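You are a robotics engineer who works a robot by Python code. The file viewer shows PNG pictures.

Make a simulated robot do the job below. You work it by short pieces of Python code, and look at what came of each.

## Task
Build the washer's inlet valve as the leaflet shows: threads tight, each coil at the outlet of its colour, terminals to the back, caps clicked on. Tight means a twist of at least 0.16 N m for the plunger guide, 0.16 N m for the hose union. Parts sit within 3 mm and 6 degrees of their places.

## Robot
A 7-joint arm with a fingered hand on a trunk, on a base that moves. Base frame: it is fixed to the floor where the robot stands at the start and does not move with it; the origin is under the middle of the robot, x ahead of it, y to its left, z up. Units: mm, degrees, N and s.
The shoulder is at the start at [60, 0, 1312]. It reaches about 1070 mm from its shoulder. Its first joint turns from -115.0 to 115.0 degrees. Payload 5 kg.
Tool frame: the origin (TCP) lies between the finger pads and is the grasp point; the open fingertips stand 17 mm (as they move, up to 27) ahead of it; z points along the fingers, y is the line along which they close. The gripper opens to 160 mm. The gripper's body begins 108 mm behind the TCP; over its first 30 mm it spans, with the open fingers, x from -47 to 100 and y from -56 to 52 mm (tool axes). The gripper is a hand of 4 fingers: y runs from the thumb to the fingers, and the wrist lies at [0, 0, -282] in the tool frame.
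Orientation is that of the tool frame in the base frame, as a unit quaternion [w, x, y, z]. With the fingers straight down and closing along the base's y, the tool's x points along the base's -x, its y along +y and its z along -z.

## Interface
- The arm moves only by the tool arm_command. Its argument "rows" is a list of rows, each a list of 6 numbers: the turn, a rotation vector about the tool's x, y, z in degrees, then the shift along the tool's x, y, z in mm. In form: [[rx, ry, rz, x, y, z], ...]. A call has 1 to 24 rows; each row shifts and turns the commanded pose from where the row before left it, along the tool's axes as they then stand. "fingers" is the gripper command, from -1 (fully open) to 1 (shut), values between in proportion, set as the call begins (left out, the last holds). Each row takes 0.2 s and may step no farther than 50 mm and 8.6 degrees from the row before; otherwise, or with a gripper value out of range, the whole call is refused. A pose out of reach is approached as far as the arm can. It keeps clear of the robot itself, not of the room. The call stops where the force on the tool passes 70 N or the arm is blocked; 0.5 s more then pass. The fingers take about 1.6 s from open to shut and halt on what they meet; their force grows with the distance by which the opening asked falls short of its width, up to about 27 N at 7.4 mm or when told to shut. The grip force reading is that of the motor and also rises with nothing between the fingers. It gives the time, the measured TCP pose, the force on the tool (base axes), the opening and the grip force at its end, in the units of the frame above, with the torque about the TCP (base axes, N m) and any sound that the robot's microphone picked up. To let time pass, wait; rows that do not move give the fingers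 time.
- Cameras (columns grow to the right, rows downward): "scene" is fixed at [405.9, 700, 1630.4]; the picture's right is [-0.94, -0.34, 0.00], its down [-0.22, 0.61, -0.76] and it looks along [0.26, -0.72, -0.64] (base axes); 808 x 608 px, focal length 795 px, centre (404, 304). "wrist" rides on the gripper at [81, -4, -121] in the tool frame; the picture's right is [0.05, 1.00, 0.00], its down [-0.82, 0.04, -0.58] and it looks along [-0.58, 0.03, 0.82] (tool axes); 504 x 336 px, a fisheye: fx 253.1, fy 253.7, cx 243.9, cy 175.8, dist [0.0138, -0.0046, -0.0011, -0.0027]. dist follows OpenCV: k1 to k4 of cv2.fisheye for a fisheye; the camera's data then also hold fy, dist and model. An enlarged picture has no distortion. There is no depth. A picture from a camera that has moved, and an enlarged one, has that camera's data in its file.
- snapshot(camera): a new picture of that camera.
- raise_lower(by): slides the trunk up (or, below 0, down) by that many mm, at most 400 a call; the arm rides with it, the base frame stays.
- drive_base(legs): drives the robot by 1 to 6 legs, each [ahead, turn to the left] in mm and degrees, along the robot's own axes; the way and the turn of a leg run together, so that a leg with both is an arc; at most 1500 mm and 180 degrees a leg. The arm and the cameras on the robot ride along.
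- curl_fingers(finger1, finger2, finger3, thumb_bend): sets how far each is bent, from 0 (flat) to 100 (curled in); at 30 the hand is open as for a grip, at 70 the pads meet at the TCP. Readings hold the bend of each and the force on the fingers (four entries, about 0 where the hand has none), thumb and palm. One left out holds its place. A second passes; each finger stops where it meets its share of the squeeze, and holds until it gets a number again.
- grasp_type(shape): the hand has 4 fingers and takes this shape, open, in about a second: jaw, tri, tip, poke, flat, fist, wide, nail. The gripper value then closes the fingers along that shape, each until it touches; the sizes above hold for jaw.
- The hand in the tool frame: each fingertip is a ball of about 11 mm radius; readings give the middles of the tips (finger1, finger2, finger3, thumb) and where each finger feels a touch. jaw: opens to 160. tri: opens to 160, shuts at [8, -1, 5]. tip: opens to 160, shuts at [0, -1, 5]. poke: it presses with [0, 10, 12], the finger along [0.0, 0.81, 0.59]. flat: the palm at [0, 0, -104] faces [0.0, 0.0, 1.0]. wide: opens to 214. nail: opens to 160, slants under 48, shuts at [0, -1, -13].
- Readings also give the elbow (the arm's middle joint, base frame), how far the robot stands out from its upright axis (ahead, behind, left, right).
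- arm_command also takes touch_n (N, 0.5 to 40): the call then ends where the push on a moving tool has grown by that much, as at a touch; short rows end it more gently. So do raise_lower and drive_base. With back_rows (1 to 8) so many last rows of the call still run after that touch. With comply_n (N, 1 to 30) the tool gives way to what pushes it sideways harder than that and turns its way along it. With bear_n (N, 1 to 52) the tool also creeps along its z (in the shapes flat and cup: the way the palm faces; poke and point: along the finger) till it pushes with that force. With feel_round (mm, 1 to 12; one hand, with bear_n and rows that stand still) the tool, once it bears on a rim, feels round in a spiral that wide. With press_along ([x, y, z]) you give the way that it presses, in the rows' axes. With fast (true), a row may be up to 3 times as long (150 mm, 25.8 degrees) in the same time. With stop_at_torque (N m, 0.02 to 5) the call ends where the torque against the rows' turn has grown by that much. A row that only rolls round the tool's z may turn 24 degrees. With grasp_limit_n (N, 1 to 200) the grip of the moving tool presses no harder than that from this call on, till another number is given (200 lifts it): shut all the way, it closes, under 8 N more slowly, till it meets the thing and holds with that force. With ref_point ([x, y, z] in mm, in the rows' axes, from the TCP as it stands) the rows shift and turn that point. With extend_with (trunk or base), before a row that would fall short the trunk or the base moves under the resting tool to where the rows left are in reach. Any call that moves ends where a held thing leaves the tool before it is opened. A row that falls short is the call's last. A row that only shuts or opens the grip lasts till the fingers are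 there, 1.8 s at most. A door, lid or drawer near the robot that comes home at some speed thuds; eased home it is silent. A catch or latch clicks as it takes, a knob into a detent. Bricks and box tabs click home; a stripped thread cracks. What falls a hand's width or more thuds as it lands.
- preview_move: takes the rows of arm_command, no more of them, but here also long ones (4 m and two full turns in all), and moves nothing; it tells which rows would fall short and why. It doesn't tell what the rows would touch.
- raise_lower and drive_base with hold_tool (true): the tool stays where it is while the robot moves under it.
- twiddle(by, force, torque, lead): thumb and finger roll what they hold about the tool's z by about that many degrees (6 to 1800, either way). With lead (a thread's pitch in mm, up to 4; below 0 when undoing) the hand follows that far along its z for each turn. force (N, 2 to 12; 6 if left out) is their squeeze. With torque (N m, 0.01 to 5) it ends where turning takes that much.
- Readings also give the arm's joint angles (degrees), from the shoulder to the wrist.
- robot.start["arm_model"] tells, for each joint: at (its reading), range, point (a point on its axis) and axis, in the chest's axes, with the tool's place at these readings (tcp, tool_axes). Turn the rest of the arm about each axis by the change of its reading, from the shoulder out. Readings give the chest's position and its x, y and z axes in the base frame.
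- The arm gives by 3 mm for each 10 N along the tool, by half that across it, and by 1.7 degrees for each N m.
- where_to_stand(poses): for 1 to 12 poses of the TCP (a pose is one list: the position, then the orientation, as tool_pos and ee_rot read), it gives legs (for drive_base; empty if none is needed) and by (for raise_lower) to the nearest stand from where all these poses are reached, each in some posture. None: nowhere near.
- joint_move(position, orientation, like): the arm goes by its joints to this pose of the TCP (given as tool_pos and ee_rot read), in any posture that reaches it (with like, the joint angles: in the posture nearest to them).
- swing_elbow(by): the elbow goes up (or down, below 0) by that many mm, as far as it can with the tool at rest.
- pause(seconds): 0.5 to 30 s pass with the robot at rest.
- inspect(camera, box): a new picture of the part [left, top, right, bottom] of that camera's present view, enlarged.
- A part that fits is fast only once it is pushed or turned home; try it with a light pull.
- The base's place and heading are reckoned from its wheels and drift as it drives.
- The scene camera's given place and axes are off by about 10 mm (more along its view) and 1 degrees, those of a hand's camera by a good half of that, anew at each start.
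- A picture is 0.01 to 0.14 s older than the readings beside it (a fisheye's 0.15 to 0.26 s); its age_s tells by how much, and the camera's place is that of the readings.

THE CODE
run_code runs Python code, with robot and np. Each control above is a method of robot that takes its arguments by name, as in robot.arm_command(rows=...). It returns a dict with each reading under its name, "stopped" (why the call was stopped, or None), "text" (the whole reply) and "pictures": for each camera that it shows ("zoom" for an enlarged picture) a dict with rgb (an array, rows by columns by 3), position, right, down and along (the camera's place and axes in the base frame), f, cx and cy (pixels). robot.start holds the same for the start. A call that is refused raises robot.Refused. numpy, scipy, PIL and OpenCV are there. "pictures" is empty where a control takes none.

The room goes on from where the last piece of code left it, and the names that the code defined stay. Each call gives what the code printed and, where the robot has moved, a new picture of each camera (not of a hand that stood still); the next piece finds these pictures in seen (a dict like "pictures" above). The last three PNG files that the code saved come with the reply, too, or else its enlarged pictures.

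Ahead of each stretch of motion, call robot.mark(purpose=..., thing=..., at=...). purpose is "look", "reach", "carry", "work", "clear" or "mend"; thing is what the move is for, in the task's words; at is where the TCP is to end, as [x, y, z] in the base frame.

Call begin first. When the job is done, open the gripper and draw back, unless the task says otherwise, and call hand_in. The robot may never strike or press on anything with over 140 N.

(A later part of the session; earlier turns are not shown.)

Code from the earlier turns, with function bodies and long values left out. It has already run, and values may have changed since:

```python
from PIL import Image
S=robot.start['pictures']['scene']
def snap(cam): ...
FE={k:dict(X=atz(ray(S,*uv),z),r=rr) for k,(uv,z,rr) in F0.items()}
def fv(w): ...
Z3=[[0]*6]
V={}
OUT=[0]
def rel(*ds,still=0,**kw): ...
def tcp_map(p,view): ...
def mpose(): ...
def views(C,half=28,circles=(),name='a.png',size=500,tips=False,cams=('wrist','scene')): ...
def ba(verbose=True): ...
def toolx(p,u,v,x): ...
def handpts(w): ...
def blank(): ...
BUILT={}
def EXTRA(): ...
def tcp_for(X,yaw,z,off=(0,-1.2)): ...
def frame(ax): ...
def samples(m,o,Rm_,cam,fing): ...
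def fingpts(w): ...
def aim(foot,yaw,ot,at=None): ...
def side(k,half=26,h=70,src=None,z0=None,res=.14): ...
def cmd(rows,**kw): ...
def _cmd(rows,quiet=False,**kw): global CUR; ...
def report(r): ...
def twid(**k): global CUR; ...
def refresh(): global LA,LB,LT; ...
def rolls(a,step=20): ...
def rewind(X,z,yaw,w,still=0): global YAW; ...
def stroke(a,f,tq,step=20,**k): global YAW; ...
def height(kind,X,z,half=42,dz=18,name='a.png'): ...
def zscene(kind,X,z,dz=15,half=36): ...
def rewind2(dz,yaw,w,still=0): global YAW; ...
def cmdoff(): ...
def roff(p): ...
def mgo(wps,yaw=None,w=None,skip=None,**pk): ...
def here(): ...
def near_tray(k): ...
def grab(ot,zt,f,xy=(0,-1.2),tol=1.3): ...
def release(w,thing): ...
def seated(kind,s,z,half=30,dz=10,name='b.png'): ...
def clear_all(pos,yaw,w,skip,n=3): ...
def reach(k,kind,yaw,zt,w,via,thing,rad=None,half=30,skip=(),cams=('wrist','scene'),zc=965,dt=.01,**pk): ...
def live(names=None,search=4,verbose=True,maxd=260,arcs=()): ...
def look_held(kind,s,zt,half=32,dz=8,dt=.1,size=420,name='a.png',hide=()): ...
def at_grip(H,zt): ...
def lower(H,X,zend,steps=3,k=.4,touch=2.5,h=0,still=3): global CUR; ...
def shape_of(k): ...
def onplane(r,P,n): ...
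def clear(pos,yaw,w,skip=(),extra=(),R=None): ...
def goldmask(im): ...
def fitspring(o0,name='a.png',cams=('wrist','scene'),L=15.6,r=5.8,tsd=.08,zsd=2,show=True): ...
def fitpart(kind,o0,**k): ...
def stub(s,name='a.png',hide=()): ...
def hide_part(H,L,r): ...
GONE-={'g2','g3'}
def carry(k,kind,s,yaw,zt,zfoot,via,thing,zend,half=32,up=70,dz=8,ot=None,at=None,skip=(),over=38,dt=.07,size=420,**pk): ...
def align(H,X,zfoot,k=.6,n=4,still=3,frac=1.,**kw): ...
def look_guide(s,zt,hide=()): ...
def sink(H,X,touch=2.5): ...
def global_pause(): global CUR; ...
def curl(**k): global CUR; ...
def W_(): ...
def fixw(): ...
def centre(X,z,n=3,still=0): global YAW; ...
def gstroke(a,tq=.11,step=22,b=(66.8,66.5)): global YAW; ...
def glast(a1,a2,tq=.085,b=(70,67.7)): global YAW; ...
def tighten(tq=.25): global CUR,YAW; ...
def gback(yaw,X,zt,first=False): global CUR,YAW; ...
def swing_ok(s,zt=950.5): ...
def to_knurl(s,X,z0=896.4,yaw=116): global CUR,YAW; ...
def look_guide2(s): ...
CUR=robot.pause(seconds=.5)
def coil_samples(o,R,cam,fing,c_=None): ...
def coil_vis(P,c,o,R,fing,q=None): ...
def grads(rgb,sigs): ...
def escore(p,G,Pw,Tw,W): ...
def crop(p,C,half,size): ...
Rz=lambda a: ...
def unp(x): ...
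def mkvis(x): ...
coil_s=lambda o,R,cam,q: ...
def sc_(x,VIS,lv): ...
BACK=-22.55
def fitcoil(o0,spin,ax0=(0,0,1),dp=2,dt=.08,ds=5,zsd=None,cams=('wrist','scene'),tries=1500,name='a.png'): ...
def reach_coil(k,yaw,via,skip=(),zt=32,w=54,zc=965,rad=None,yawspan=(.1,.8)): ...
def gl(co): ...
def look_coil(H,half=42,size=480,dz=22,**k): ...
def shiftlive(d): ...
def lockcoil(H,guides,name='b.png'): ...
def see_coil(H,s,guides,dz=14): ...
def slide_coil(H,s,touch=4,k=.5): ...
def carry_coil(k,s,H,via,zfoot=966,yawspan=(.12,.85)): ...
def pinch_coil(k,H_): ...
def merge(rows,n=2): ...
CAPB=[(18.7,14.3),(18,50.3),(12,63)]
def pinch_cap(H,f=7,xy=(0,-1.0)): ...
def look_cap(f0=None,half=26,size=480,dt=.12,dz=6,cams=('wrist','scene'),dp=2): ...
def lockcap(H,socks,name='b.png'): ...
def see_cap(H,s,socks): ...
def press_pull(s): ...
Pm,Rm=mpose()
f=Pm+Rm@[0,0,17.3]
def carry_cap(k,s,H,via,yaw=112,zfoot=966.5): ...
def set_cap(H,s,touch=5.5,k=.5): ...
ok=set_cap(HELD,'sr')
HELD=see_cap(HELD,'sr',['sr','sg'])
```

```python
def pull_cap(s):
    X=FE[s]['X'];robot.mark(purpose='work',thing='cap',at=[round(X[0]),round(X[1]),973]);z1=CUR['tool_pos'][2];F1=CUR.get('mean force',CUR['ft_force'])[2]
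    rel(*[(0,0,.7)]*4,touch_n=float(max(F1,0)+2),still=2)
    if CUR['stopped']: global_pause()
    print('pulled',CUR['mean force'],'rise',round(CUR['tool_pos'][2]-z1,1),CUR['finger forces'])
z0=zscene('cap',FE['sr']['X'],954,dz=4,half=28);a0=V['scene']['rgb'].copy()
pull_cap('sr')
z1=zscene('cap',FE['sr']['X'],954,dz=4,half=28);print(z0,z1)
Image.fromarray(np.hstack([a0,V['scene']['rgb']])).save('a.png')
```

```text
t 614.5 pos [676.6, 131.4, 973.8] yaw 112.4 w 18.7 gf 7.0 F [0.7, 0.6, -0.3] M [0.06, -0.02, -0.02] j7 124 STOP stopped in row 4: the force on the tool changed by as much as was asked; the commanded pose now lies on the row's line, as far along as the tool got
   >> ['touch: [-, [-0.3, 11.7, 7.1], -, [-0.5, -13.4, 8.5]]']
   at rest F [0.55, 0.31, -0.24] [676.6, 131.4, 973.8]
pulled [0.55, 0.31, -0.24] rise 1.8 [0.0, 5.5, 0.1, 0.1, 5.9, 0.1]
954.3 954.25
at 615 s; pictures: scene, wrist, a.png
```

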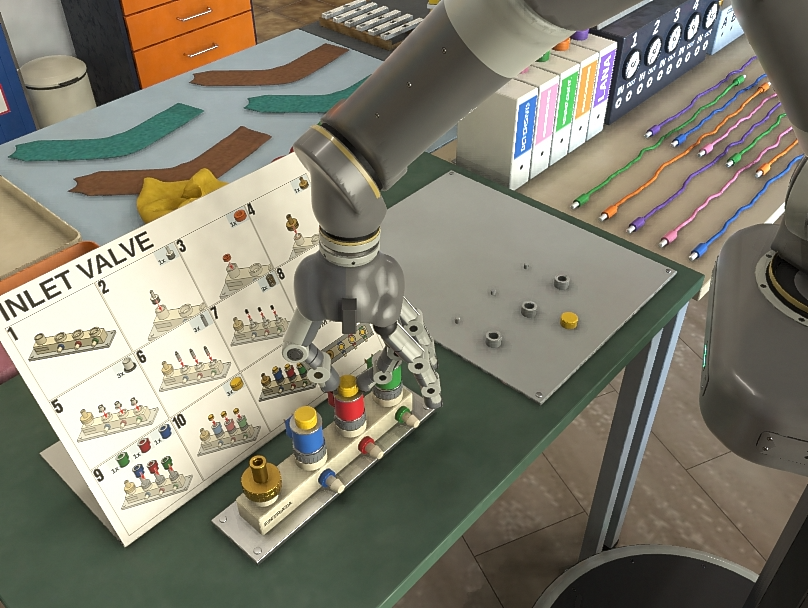

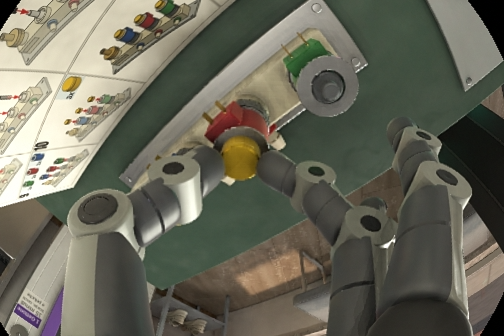

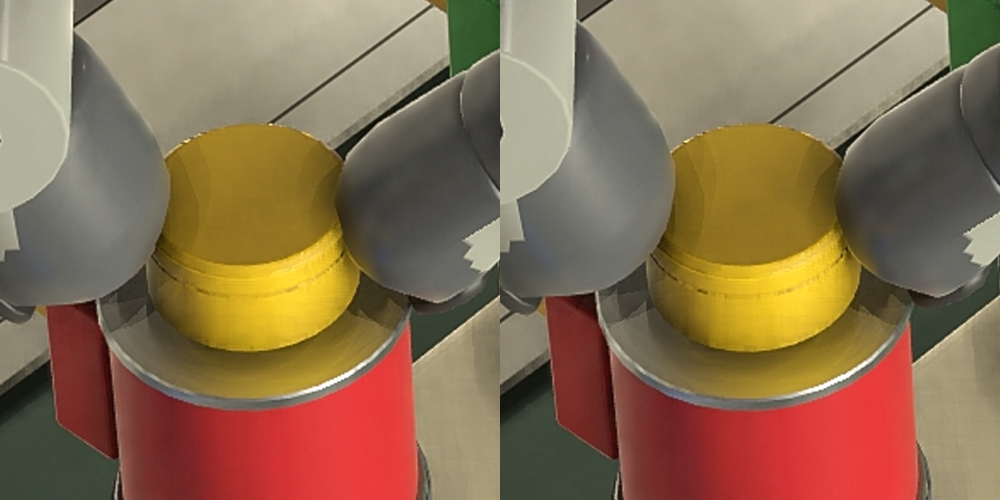

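```python
release(34,'cap');BUILT['sr']=CAPB
H_=reach('capC','cap',124,21.5,38,[here()+[0,0,42],(560,-30,995)],'cap',skip=('sr','sr+'),zc=945,half=32,rad=[22,110,35],yawspan=(.15,.75))
print(cmdoff())
```

```text
t 616.8 pos [676.4, 131.3, 973.9] yaw 112.4 w 33.3 gf 0.1 F [0.32, 0.19, 0.31] M [-0.01, 0.02, -0.01] j7 124 
clearance (17, 'hplB', 13) of 14
t 620.3 pos [464.2, -175.2, 879.8] yaw 123.7 w 36.7 gf 0.0 F [0.37, -0.21, 0.08] M [-0.02, 0.0, -0.02] j7 46 
live {'capC': 0.1} tcp [ 464.8 -174.   877.9] minus reading [ 0.6  1.2 -1.9] minus aim [-2.5 -1.3  0.1]
cap foot [ 468.18 -171.87  856.94] lean deg [-0.2 -0.3] | in tool [ 0.1 -4.1 21. ] axis [ 0.003  0.009 -1.   ] score 3.21 [130, 118]
[ 0.832382    0.9169271  -0.27866572]
at 620 s; pictures: scene, wrist, a.png
```

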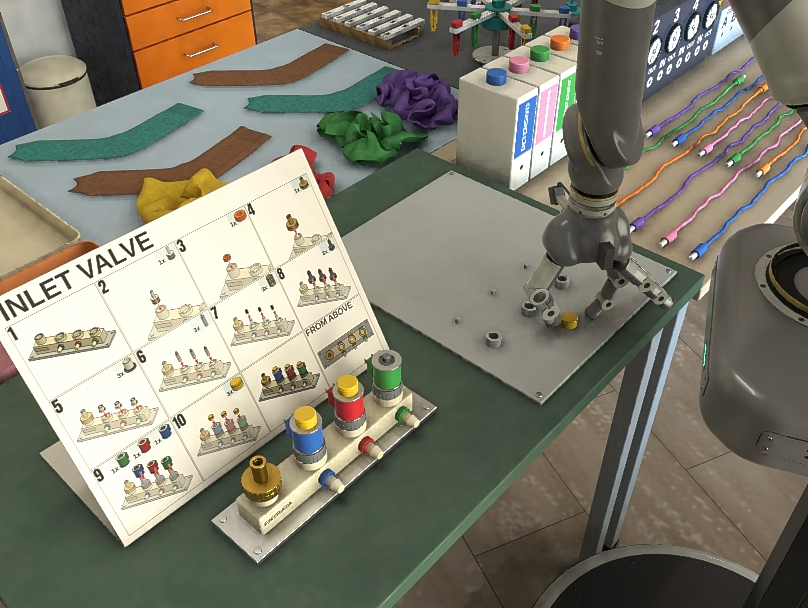

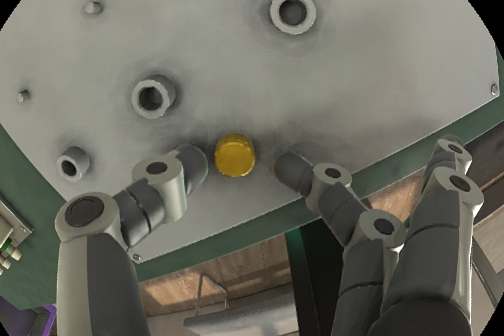

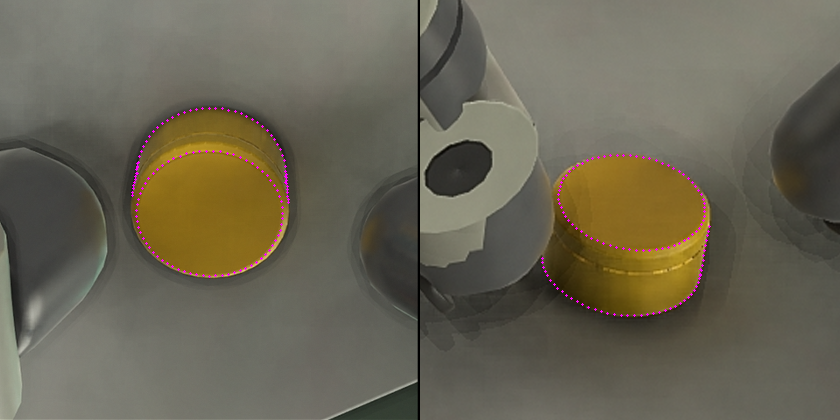

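```python
pinch_cap(H_,xy=(0,-.6))
if CUR['finger_force']<5: cmd(Z3*3)
print(CUR['finger forces'],CUR['fingertips'])
live([],verbose=False);Pm,Rm=mpose();f=Pm+Rm@[0,0,17.3];views(f+[0,0,6],half=26,size=480)
HELD=fitpart('cap',f,dt=.08,dp=2,cams=('wrist',),zsd=.3)
```

```text
shift [ 2.5  1.3 -0. ] 5.9
t 622.1 pos [469.2, -174.2, 874.6] yaw 123.7 w 37.0 gf 0.0 F [-0.2, -0.3, 1.0] M [0.0, 0.0, -0.01] j7 46 STOP stopped in row 6: the force on the tool changed by as much as was asked; the commanded pose now lies on the row's line, as far along as the tool got
   >> ['touch: [-, [-1.0, 27.9, 18.6], -, [-1.9, -35.5, 18.8]]']
t 622.8 pos [469.3, -174.2, 874.7] yaw 123.7 w 21.3 gf 0.0 F [0.25, 0.09, 0.78] M [-0.03, -0.01, 0.0] j7 46 
   >> ['touch: [-, [-1.6, 14.5, 13.9], -, [-0.4, -23.1, 15.9]]']
[0.0, 1.3, 0.0, 0.0, 1.4, 0.0] [[29.4, 120.2, -10.4], [0.3, 20.6, 6.2], [-29.9, 125.4, -15.3], [0.0, -25.1, 4.3]]
t 623.9 pos [469.3, -174.2, 874.9] yaw 123.7 w 18.7 gf 7.5 F [-0.09, 0.05, 1.91] M [0.01, -0.03, 0.01] j7 46 
   >> ['touch: [-, [0.0, 9.3, 6.0], -, [-0.5, -15.6, 8.0]]']
[0.0, 6.2, 0.0, 0.0, 6.9, 0.0] [[30.2, 107.7, -1.4], [0.6, 18.0, 5.9], [-29.8, 106.1, -1.0], [-0.2, -24.0, 4.3]]
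cap foot [ 469.75 -171.07  857.15] lean deg [1.6 1.5] | in tool [-0.1 -1.4 17.2] axis [-0.005 -0.035 -0.999] score 3.38 [100]
at 624 s; pictures: scene, wrist, a.png
```

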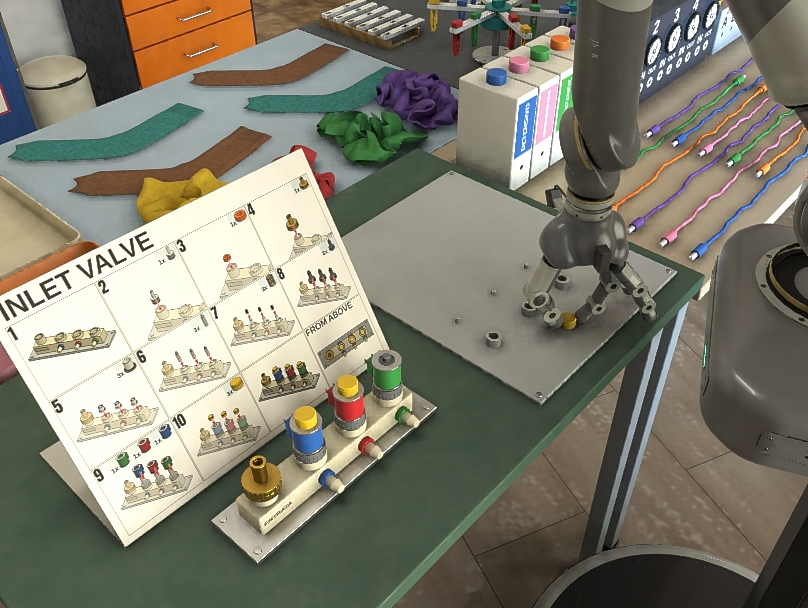

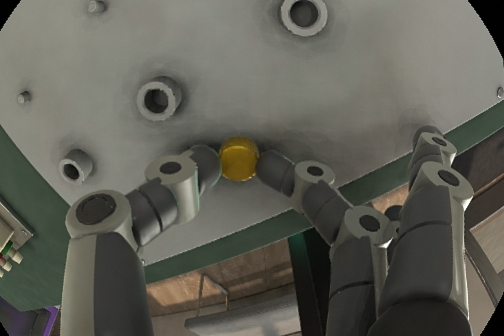

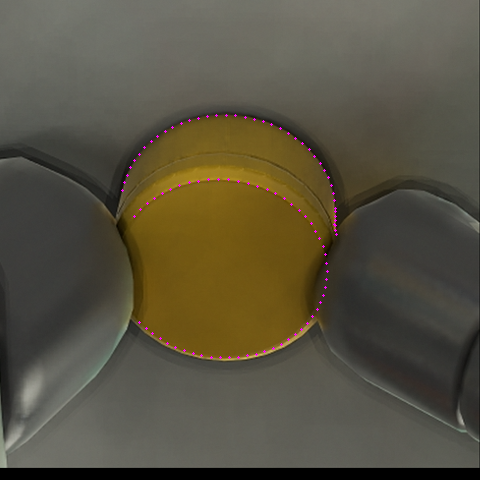

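```python
HELD=(HELD[0],HELD[1],np.array([0,-1.1,17.2]),np.array([-.005,-.062,-1.]))
carry_cap('capC','sg',HELD,[(560,-45)])
HELD=see_cap(HELD,'sg',['sg'])
```

```text
clearance (21, 'hplB', 0) of 15
t 627.6 pos [650.0, 72.1, 983.1] yaw 112.1 w 18.3 gf 6.7 F [-0.09, 0.11, 0.03] M [0.02, -0.03, 0.01] j7 123 
   >> ['touch: [-, [0.2, 10.5, 6.9], -, [1.6, -13.6, 8.0]]']
cap foot [651.27  74.54 965.12] lean deg [0.8 1. ] | in tool [ 0.5 -1.2 17.3] axis [-0.01  -0.083 -0.997] score 3.86 [100]
camera shift [0.27 1.36 0.9 ] [305]
cap foot [651.51  75.97 966.01] lean deg [-0.2 -0.2] | in tool [ 0.5 -1.2 17.3] axis [ 0.001 -0.058 -0.998] score 3.63 [100, 97]
to go [ 1.29 -0.96] commanded - reading [0.5 0.2 1. ] [0.0, 5.8, 0.0, 0.0, 5.3, 0.0]
at 628 s; pictures: scene, wrist, b.png, a.png
```

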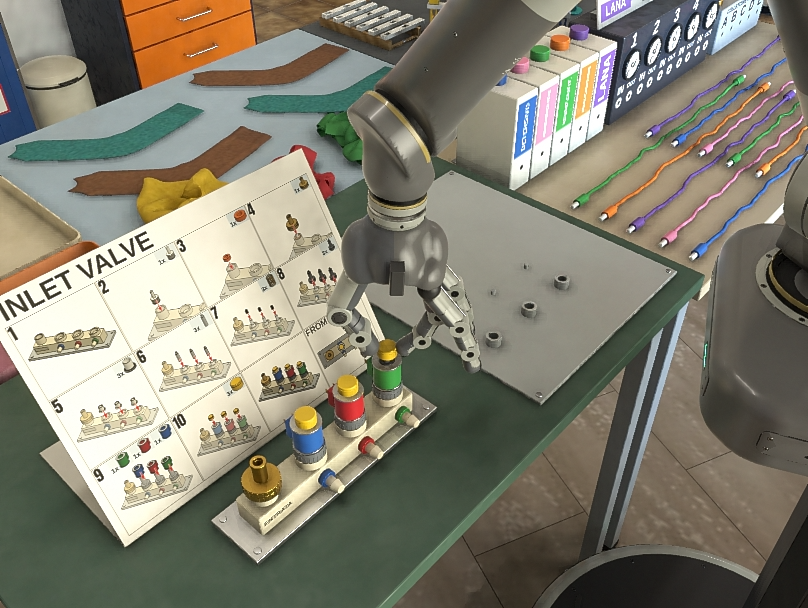

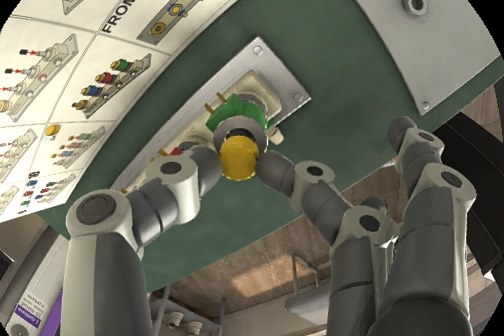

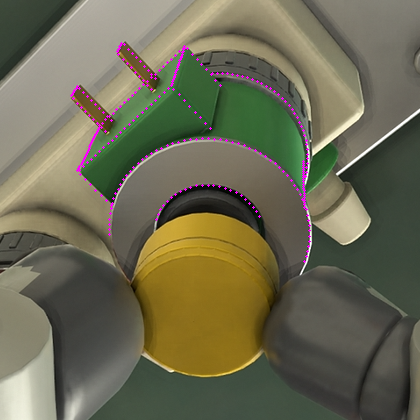

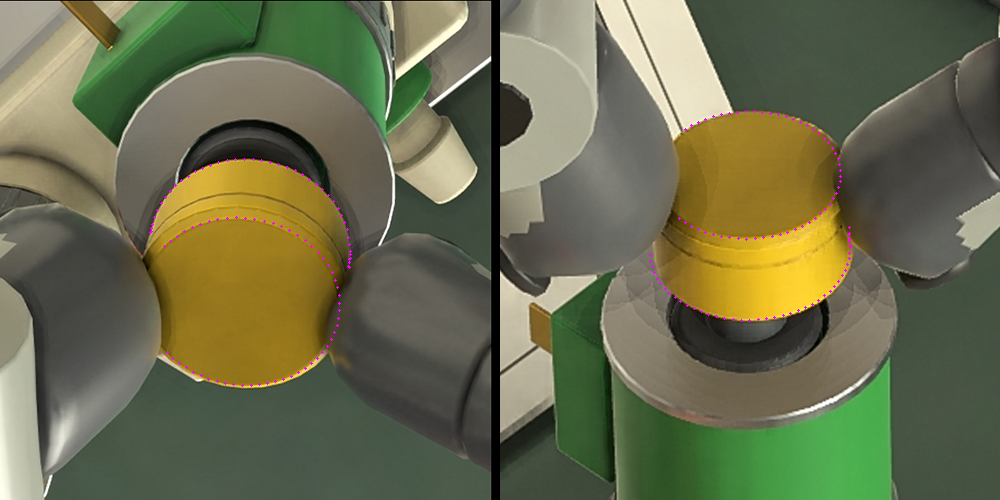

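```python
HELD=(HELD[0]+[0,0,1.0],)+tuple(HELD[1:])
ok=set_cap(HELD,'sg');print(ok)
z0=zscene('cap',FE['sg']['X'],954,dz=4,half=28);a0=V['scene']['rgb'].copy();print(z0)
if ok:
    pull_cap('sg')
    z1=zscene('cap',FE['sg']['X'],954,dz=4,half=28);print(z0,z1)
    Image.fromarray(np.hstack([a0,V['scene']['rgb']])).save('a.png')
```

```text
t 630.5 pos [650.6, 71.3, 971.9] yaw 112.1 w 18.8 gf 7.2 F [-0.2, 1.9, 1.3] M [0.01, 0.0, 0.01] j7 122 STOP stopped in row 12: the force on the tool changed by as much as was asked; the commanded pose now lies on the row's line, as far along as the tool got
   >> ['touch: [-, [0.0, 11.9, 7.6], -, [-0.2, -13.2, 8.4]]', 'heard: snap']
[0.0, 7.2, 0.0, 0.0, 6.4, 0.0] foot z about 955.8
True
954.5
t 631.8 pos [650.7, 70.5, 973.1] yaw 112.1 w 18.7 gf 7.5 F [-1.0, 1.88, -1.31] M [0.05, -0.02, -0.02] j7 122 
   >> ['touch: [-, [-0.1, 9.5, 8.9], -, [-0.3, -13.7, 10.0]]']
pulled [-1.0, 1.88, -1.31] rise 1.2 [0.0, 4.5, 0.0, 0.1, 4.1, 0.1]
954.5 954.55
at 632 s; pictures: scene, wrist, a.png
```

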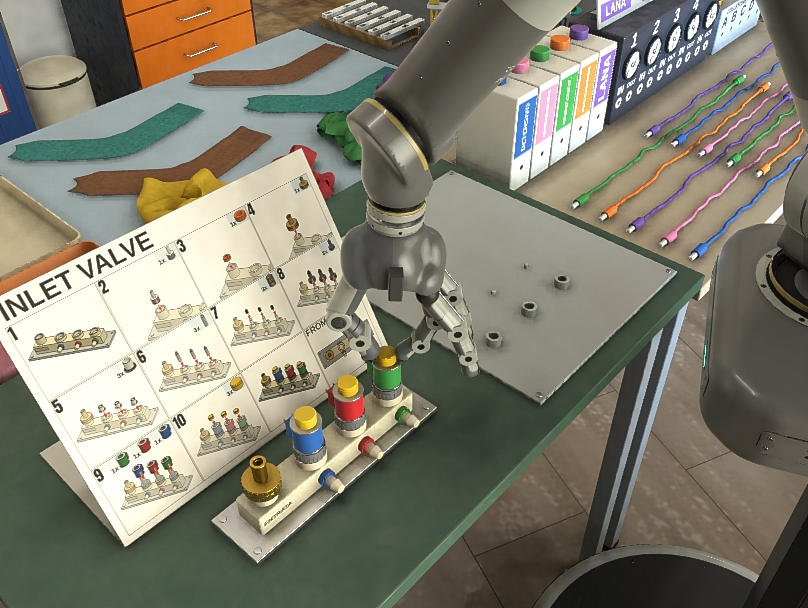

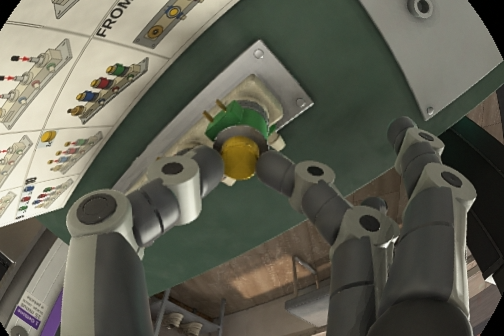

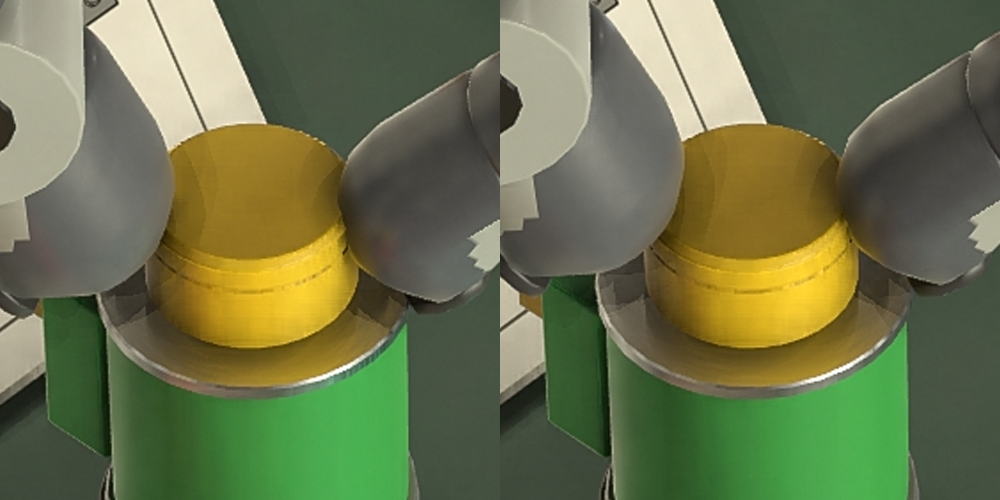

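```python
robot.mark(purpose='clear',thing='inlet valve',at=[580,55,1090])
cmd(Z3*2,fingers=fv(36));BUILT['sg']=CAPB;OUT[0]=0
mgo([here()+[0,0,60],(580,55,1090)],yaw=135,w=110,rad=[45],still=3,skip=('sg','sg+'),yawspan=(.25,1))
live([],verbose=False)
R3=Rz(BACK);ims=[]
for s in('sb','sr','sg'):
    X=FE[s]['X'];o=np.r_[X[:2],917.3]
    views(o+[0,0,22],half=42,size=400)
    print(s);fitcoil(o,BACK,dt=.01,dp=2.5,ds=8,zsd=1,cams=('wrist',));a=np.array(Image.open('a.png'))
    fitcoil(o,BACK,dt=.01,dp=.5,ds=8,zsd=1,cams=('scene',));b=np.array(Image.open('a.png'))
    print('   cap foot z',zscene('cap',X,954,dz=4,half=28));ims.append(np.vstack([a,b]))
Image.fromarray(np.hstack(ims)).save('a.png')
z_=robot.inspect(camera='scene',box=[190,330,470,570]);Image.fromarray(z_['pictures']['zoom']['rgb']).save('b.png')
Image.fromarray(np.hstack([S['rgb'],snap('scene')['rgb']])).save('c.png')
```

```text
t 633.5 pos [650.9, 70.0, 973.4] yaw 112.1 w 35.3 gf 0.1 F [-0.27, 0.57, 0.18] M [0.01, 0.0, -0.01] j7 122 
clearance (29, 'sr+', 0) of 7
t 635.7 pos [580.3, 50.9, 1091.4] yaw 135.0 w 108.5 gf 0.1 F [0.15, -0.25, 0.36] M [0.01, 0.01, -0.01] j7 121 
sb
coil foot [702.91 194.95 916.78] lean deg [-0.1 -0.8] terminals -22.3 | in tool [ -12.7 -186.5  175. ] axis [ 0.006  0.004 -1.   ] score 3.47
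coil foot [703.26 194.15 916.9 ] lean deg [-0.1  0.1] terminals -21.6 | in tool [ -11.9 -186.2  174.9] axis [-0.005 -0.009 -1.   ] score 3.35
   cap foot z 954.0
sr
coil foot [676.77 135.18 917.7 ] lean deg [-0.1 -0.9] terminals -21.8 | in tool [  11.  -125.8  173.6] axis [ 0.008  0.004 -1.   ] score 3.79
coil foot [677.28 134.8  917.23] lean deg [-0.5  1.6] terminals -21.0 | in tool [  11.7 -125.9  174. ] axis [-0.029 -0.021 -0.999] score 3.18
   cap foot z 954.15
sg
coil foot [651.63  73.92 918.79] lean deg [ 0.4 -0.3] terminals -23.2 | in tool [ 36.6 -64.7 171.9] axis [ 0.005 -0.009 -1.   ] score 3.83
coil foot [652.7   73.71 917.09] lean deg [-0.   0.5] terminals -22.4 | in tool [ 37.5 -65.3 173.6] axis [-0.009 -0.014 -1.   ] score 3.41
   cap foot z 954.35
at 636 s; pictures: scene, wrist, a.png, b.png, c.png
```

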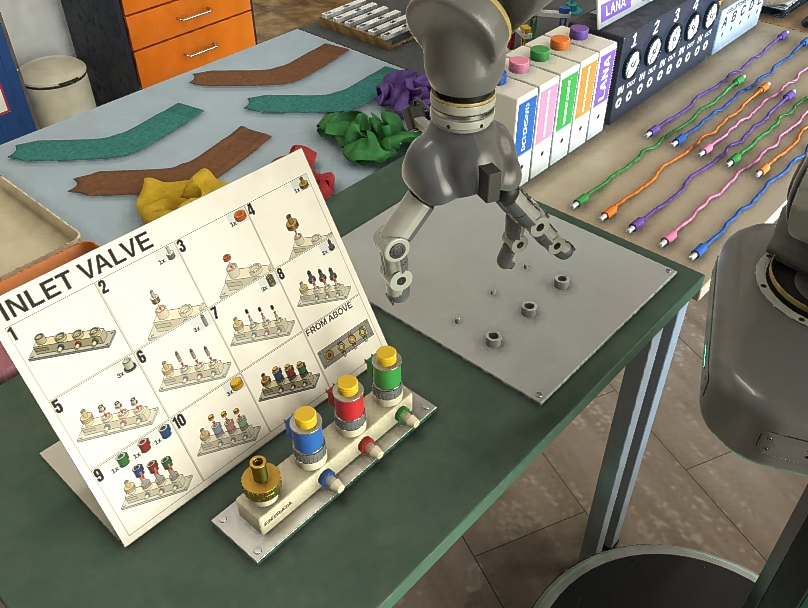

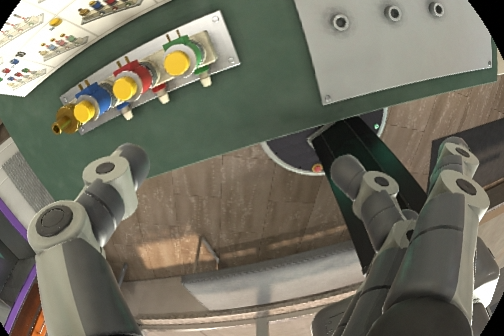

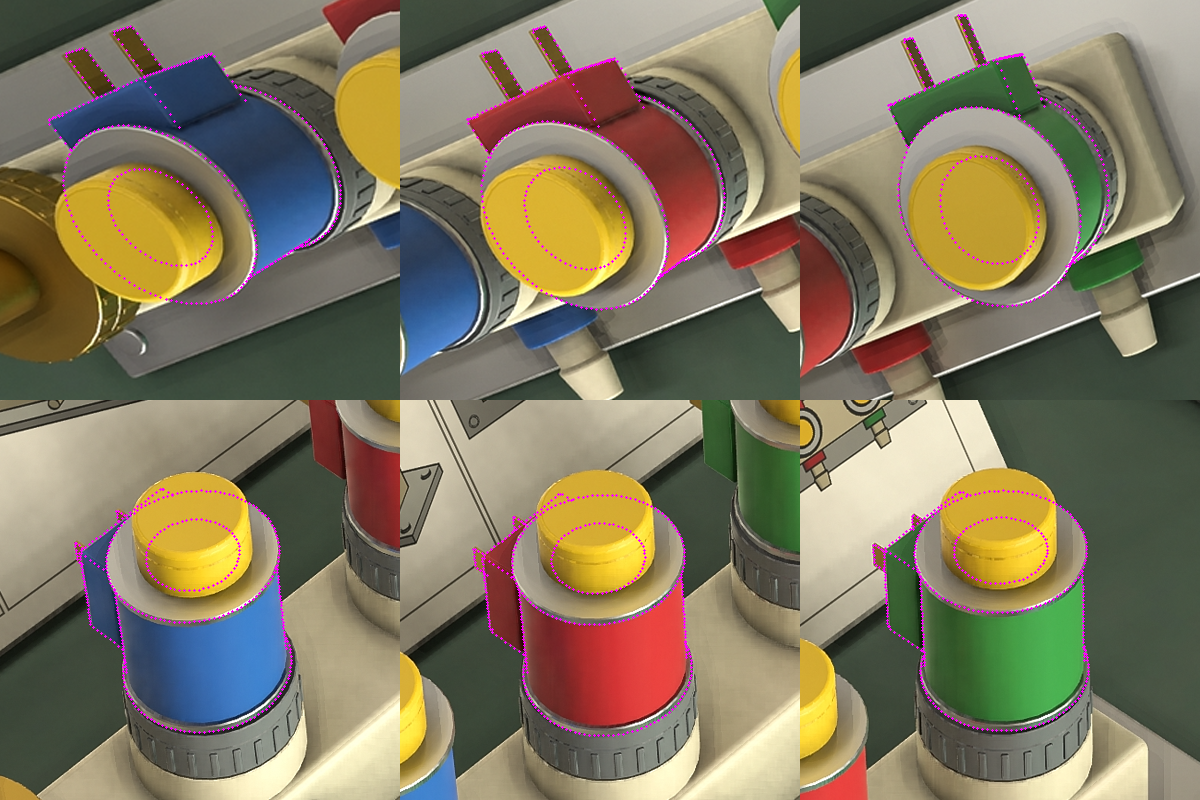

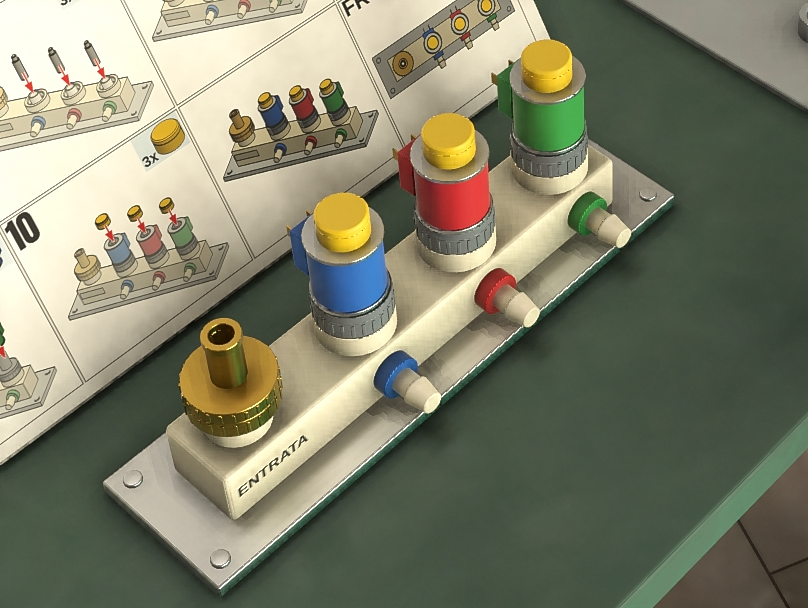

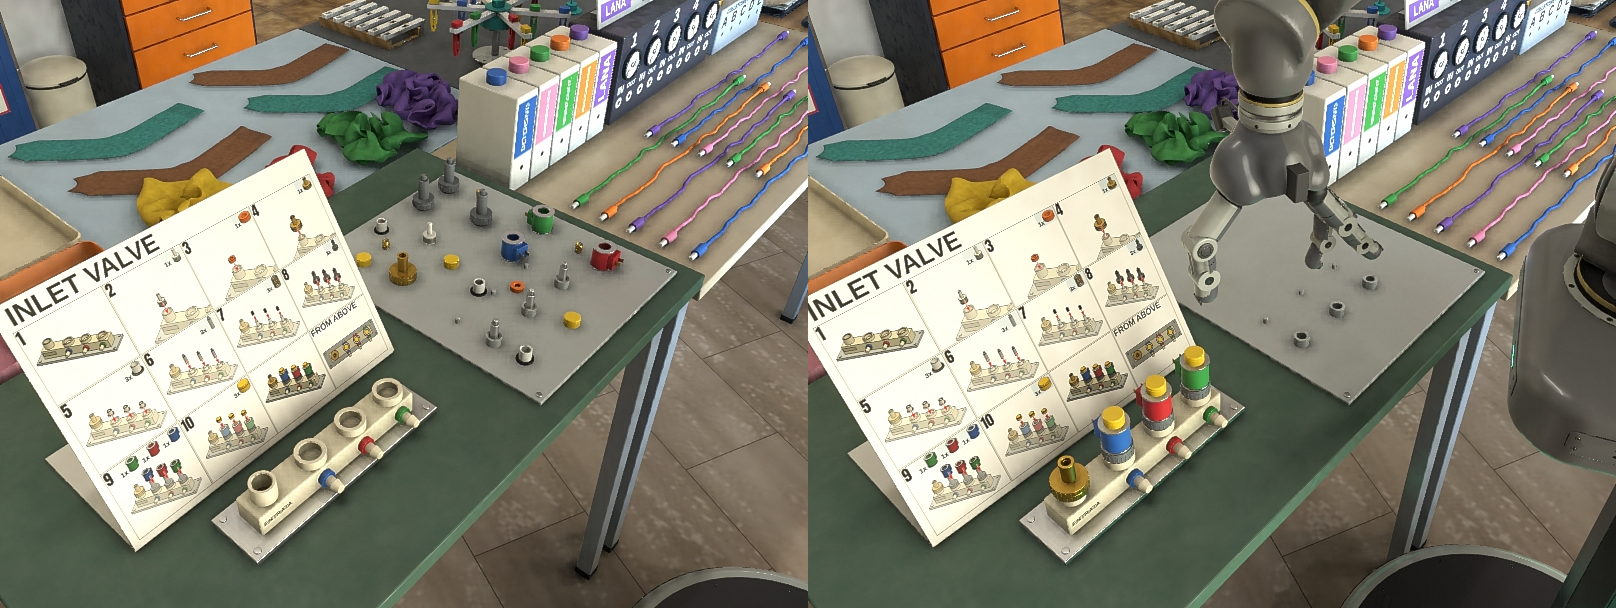

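Request:
hand_in()

```text
Handed in.
```

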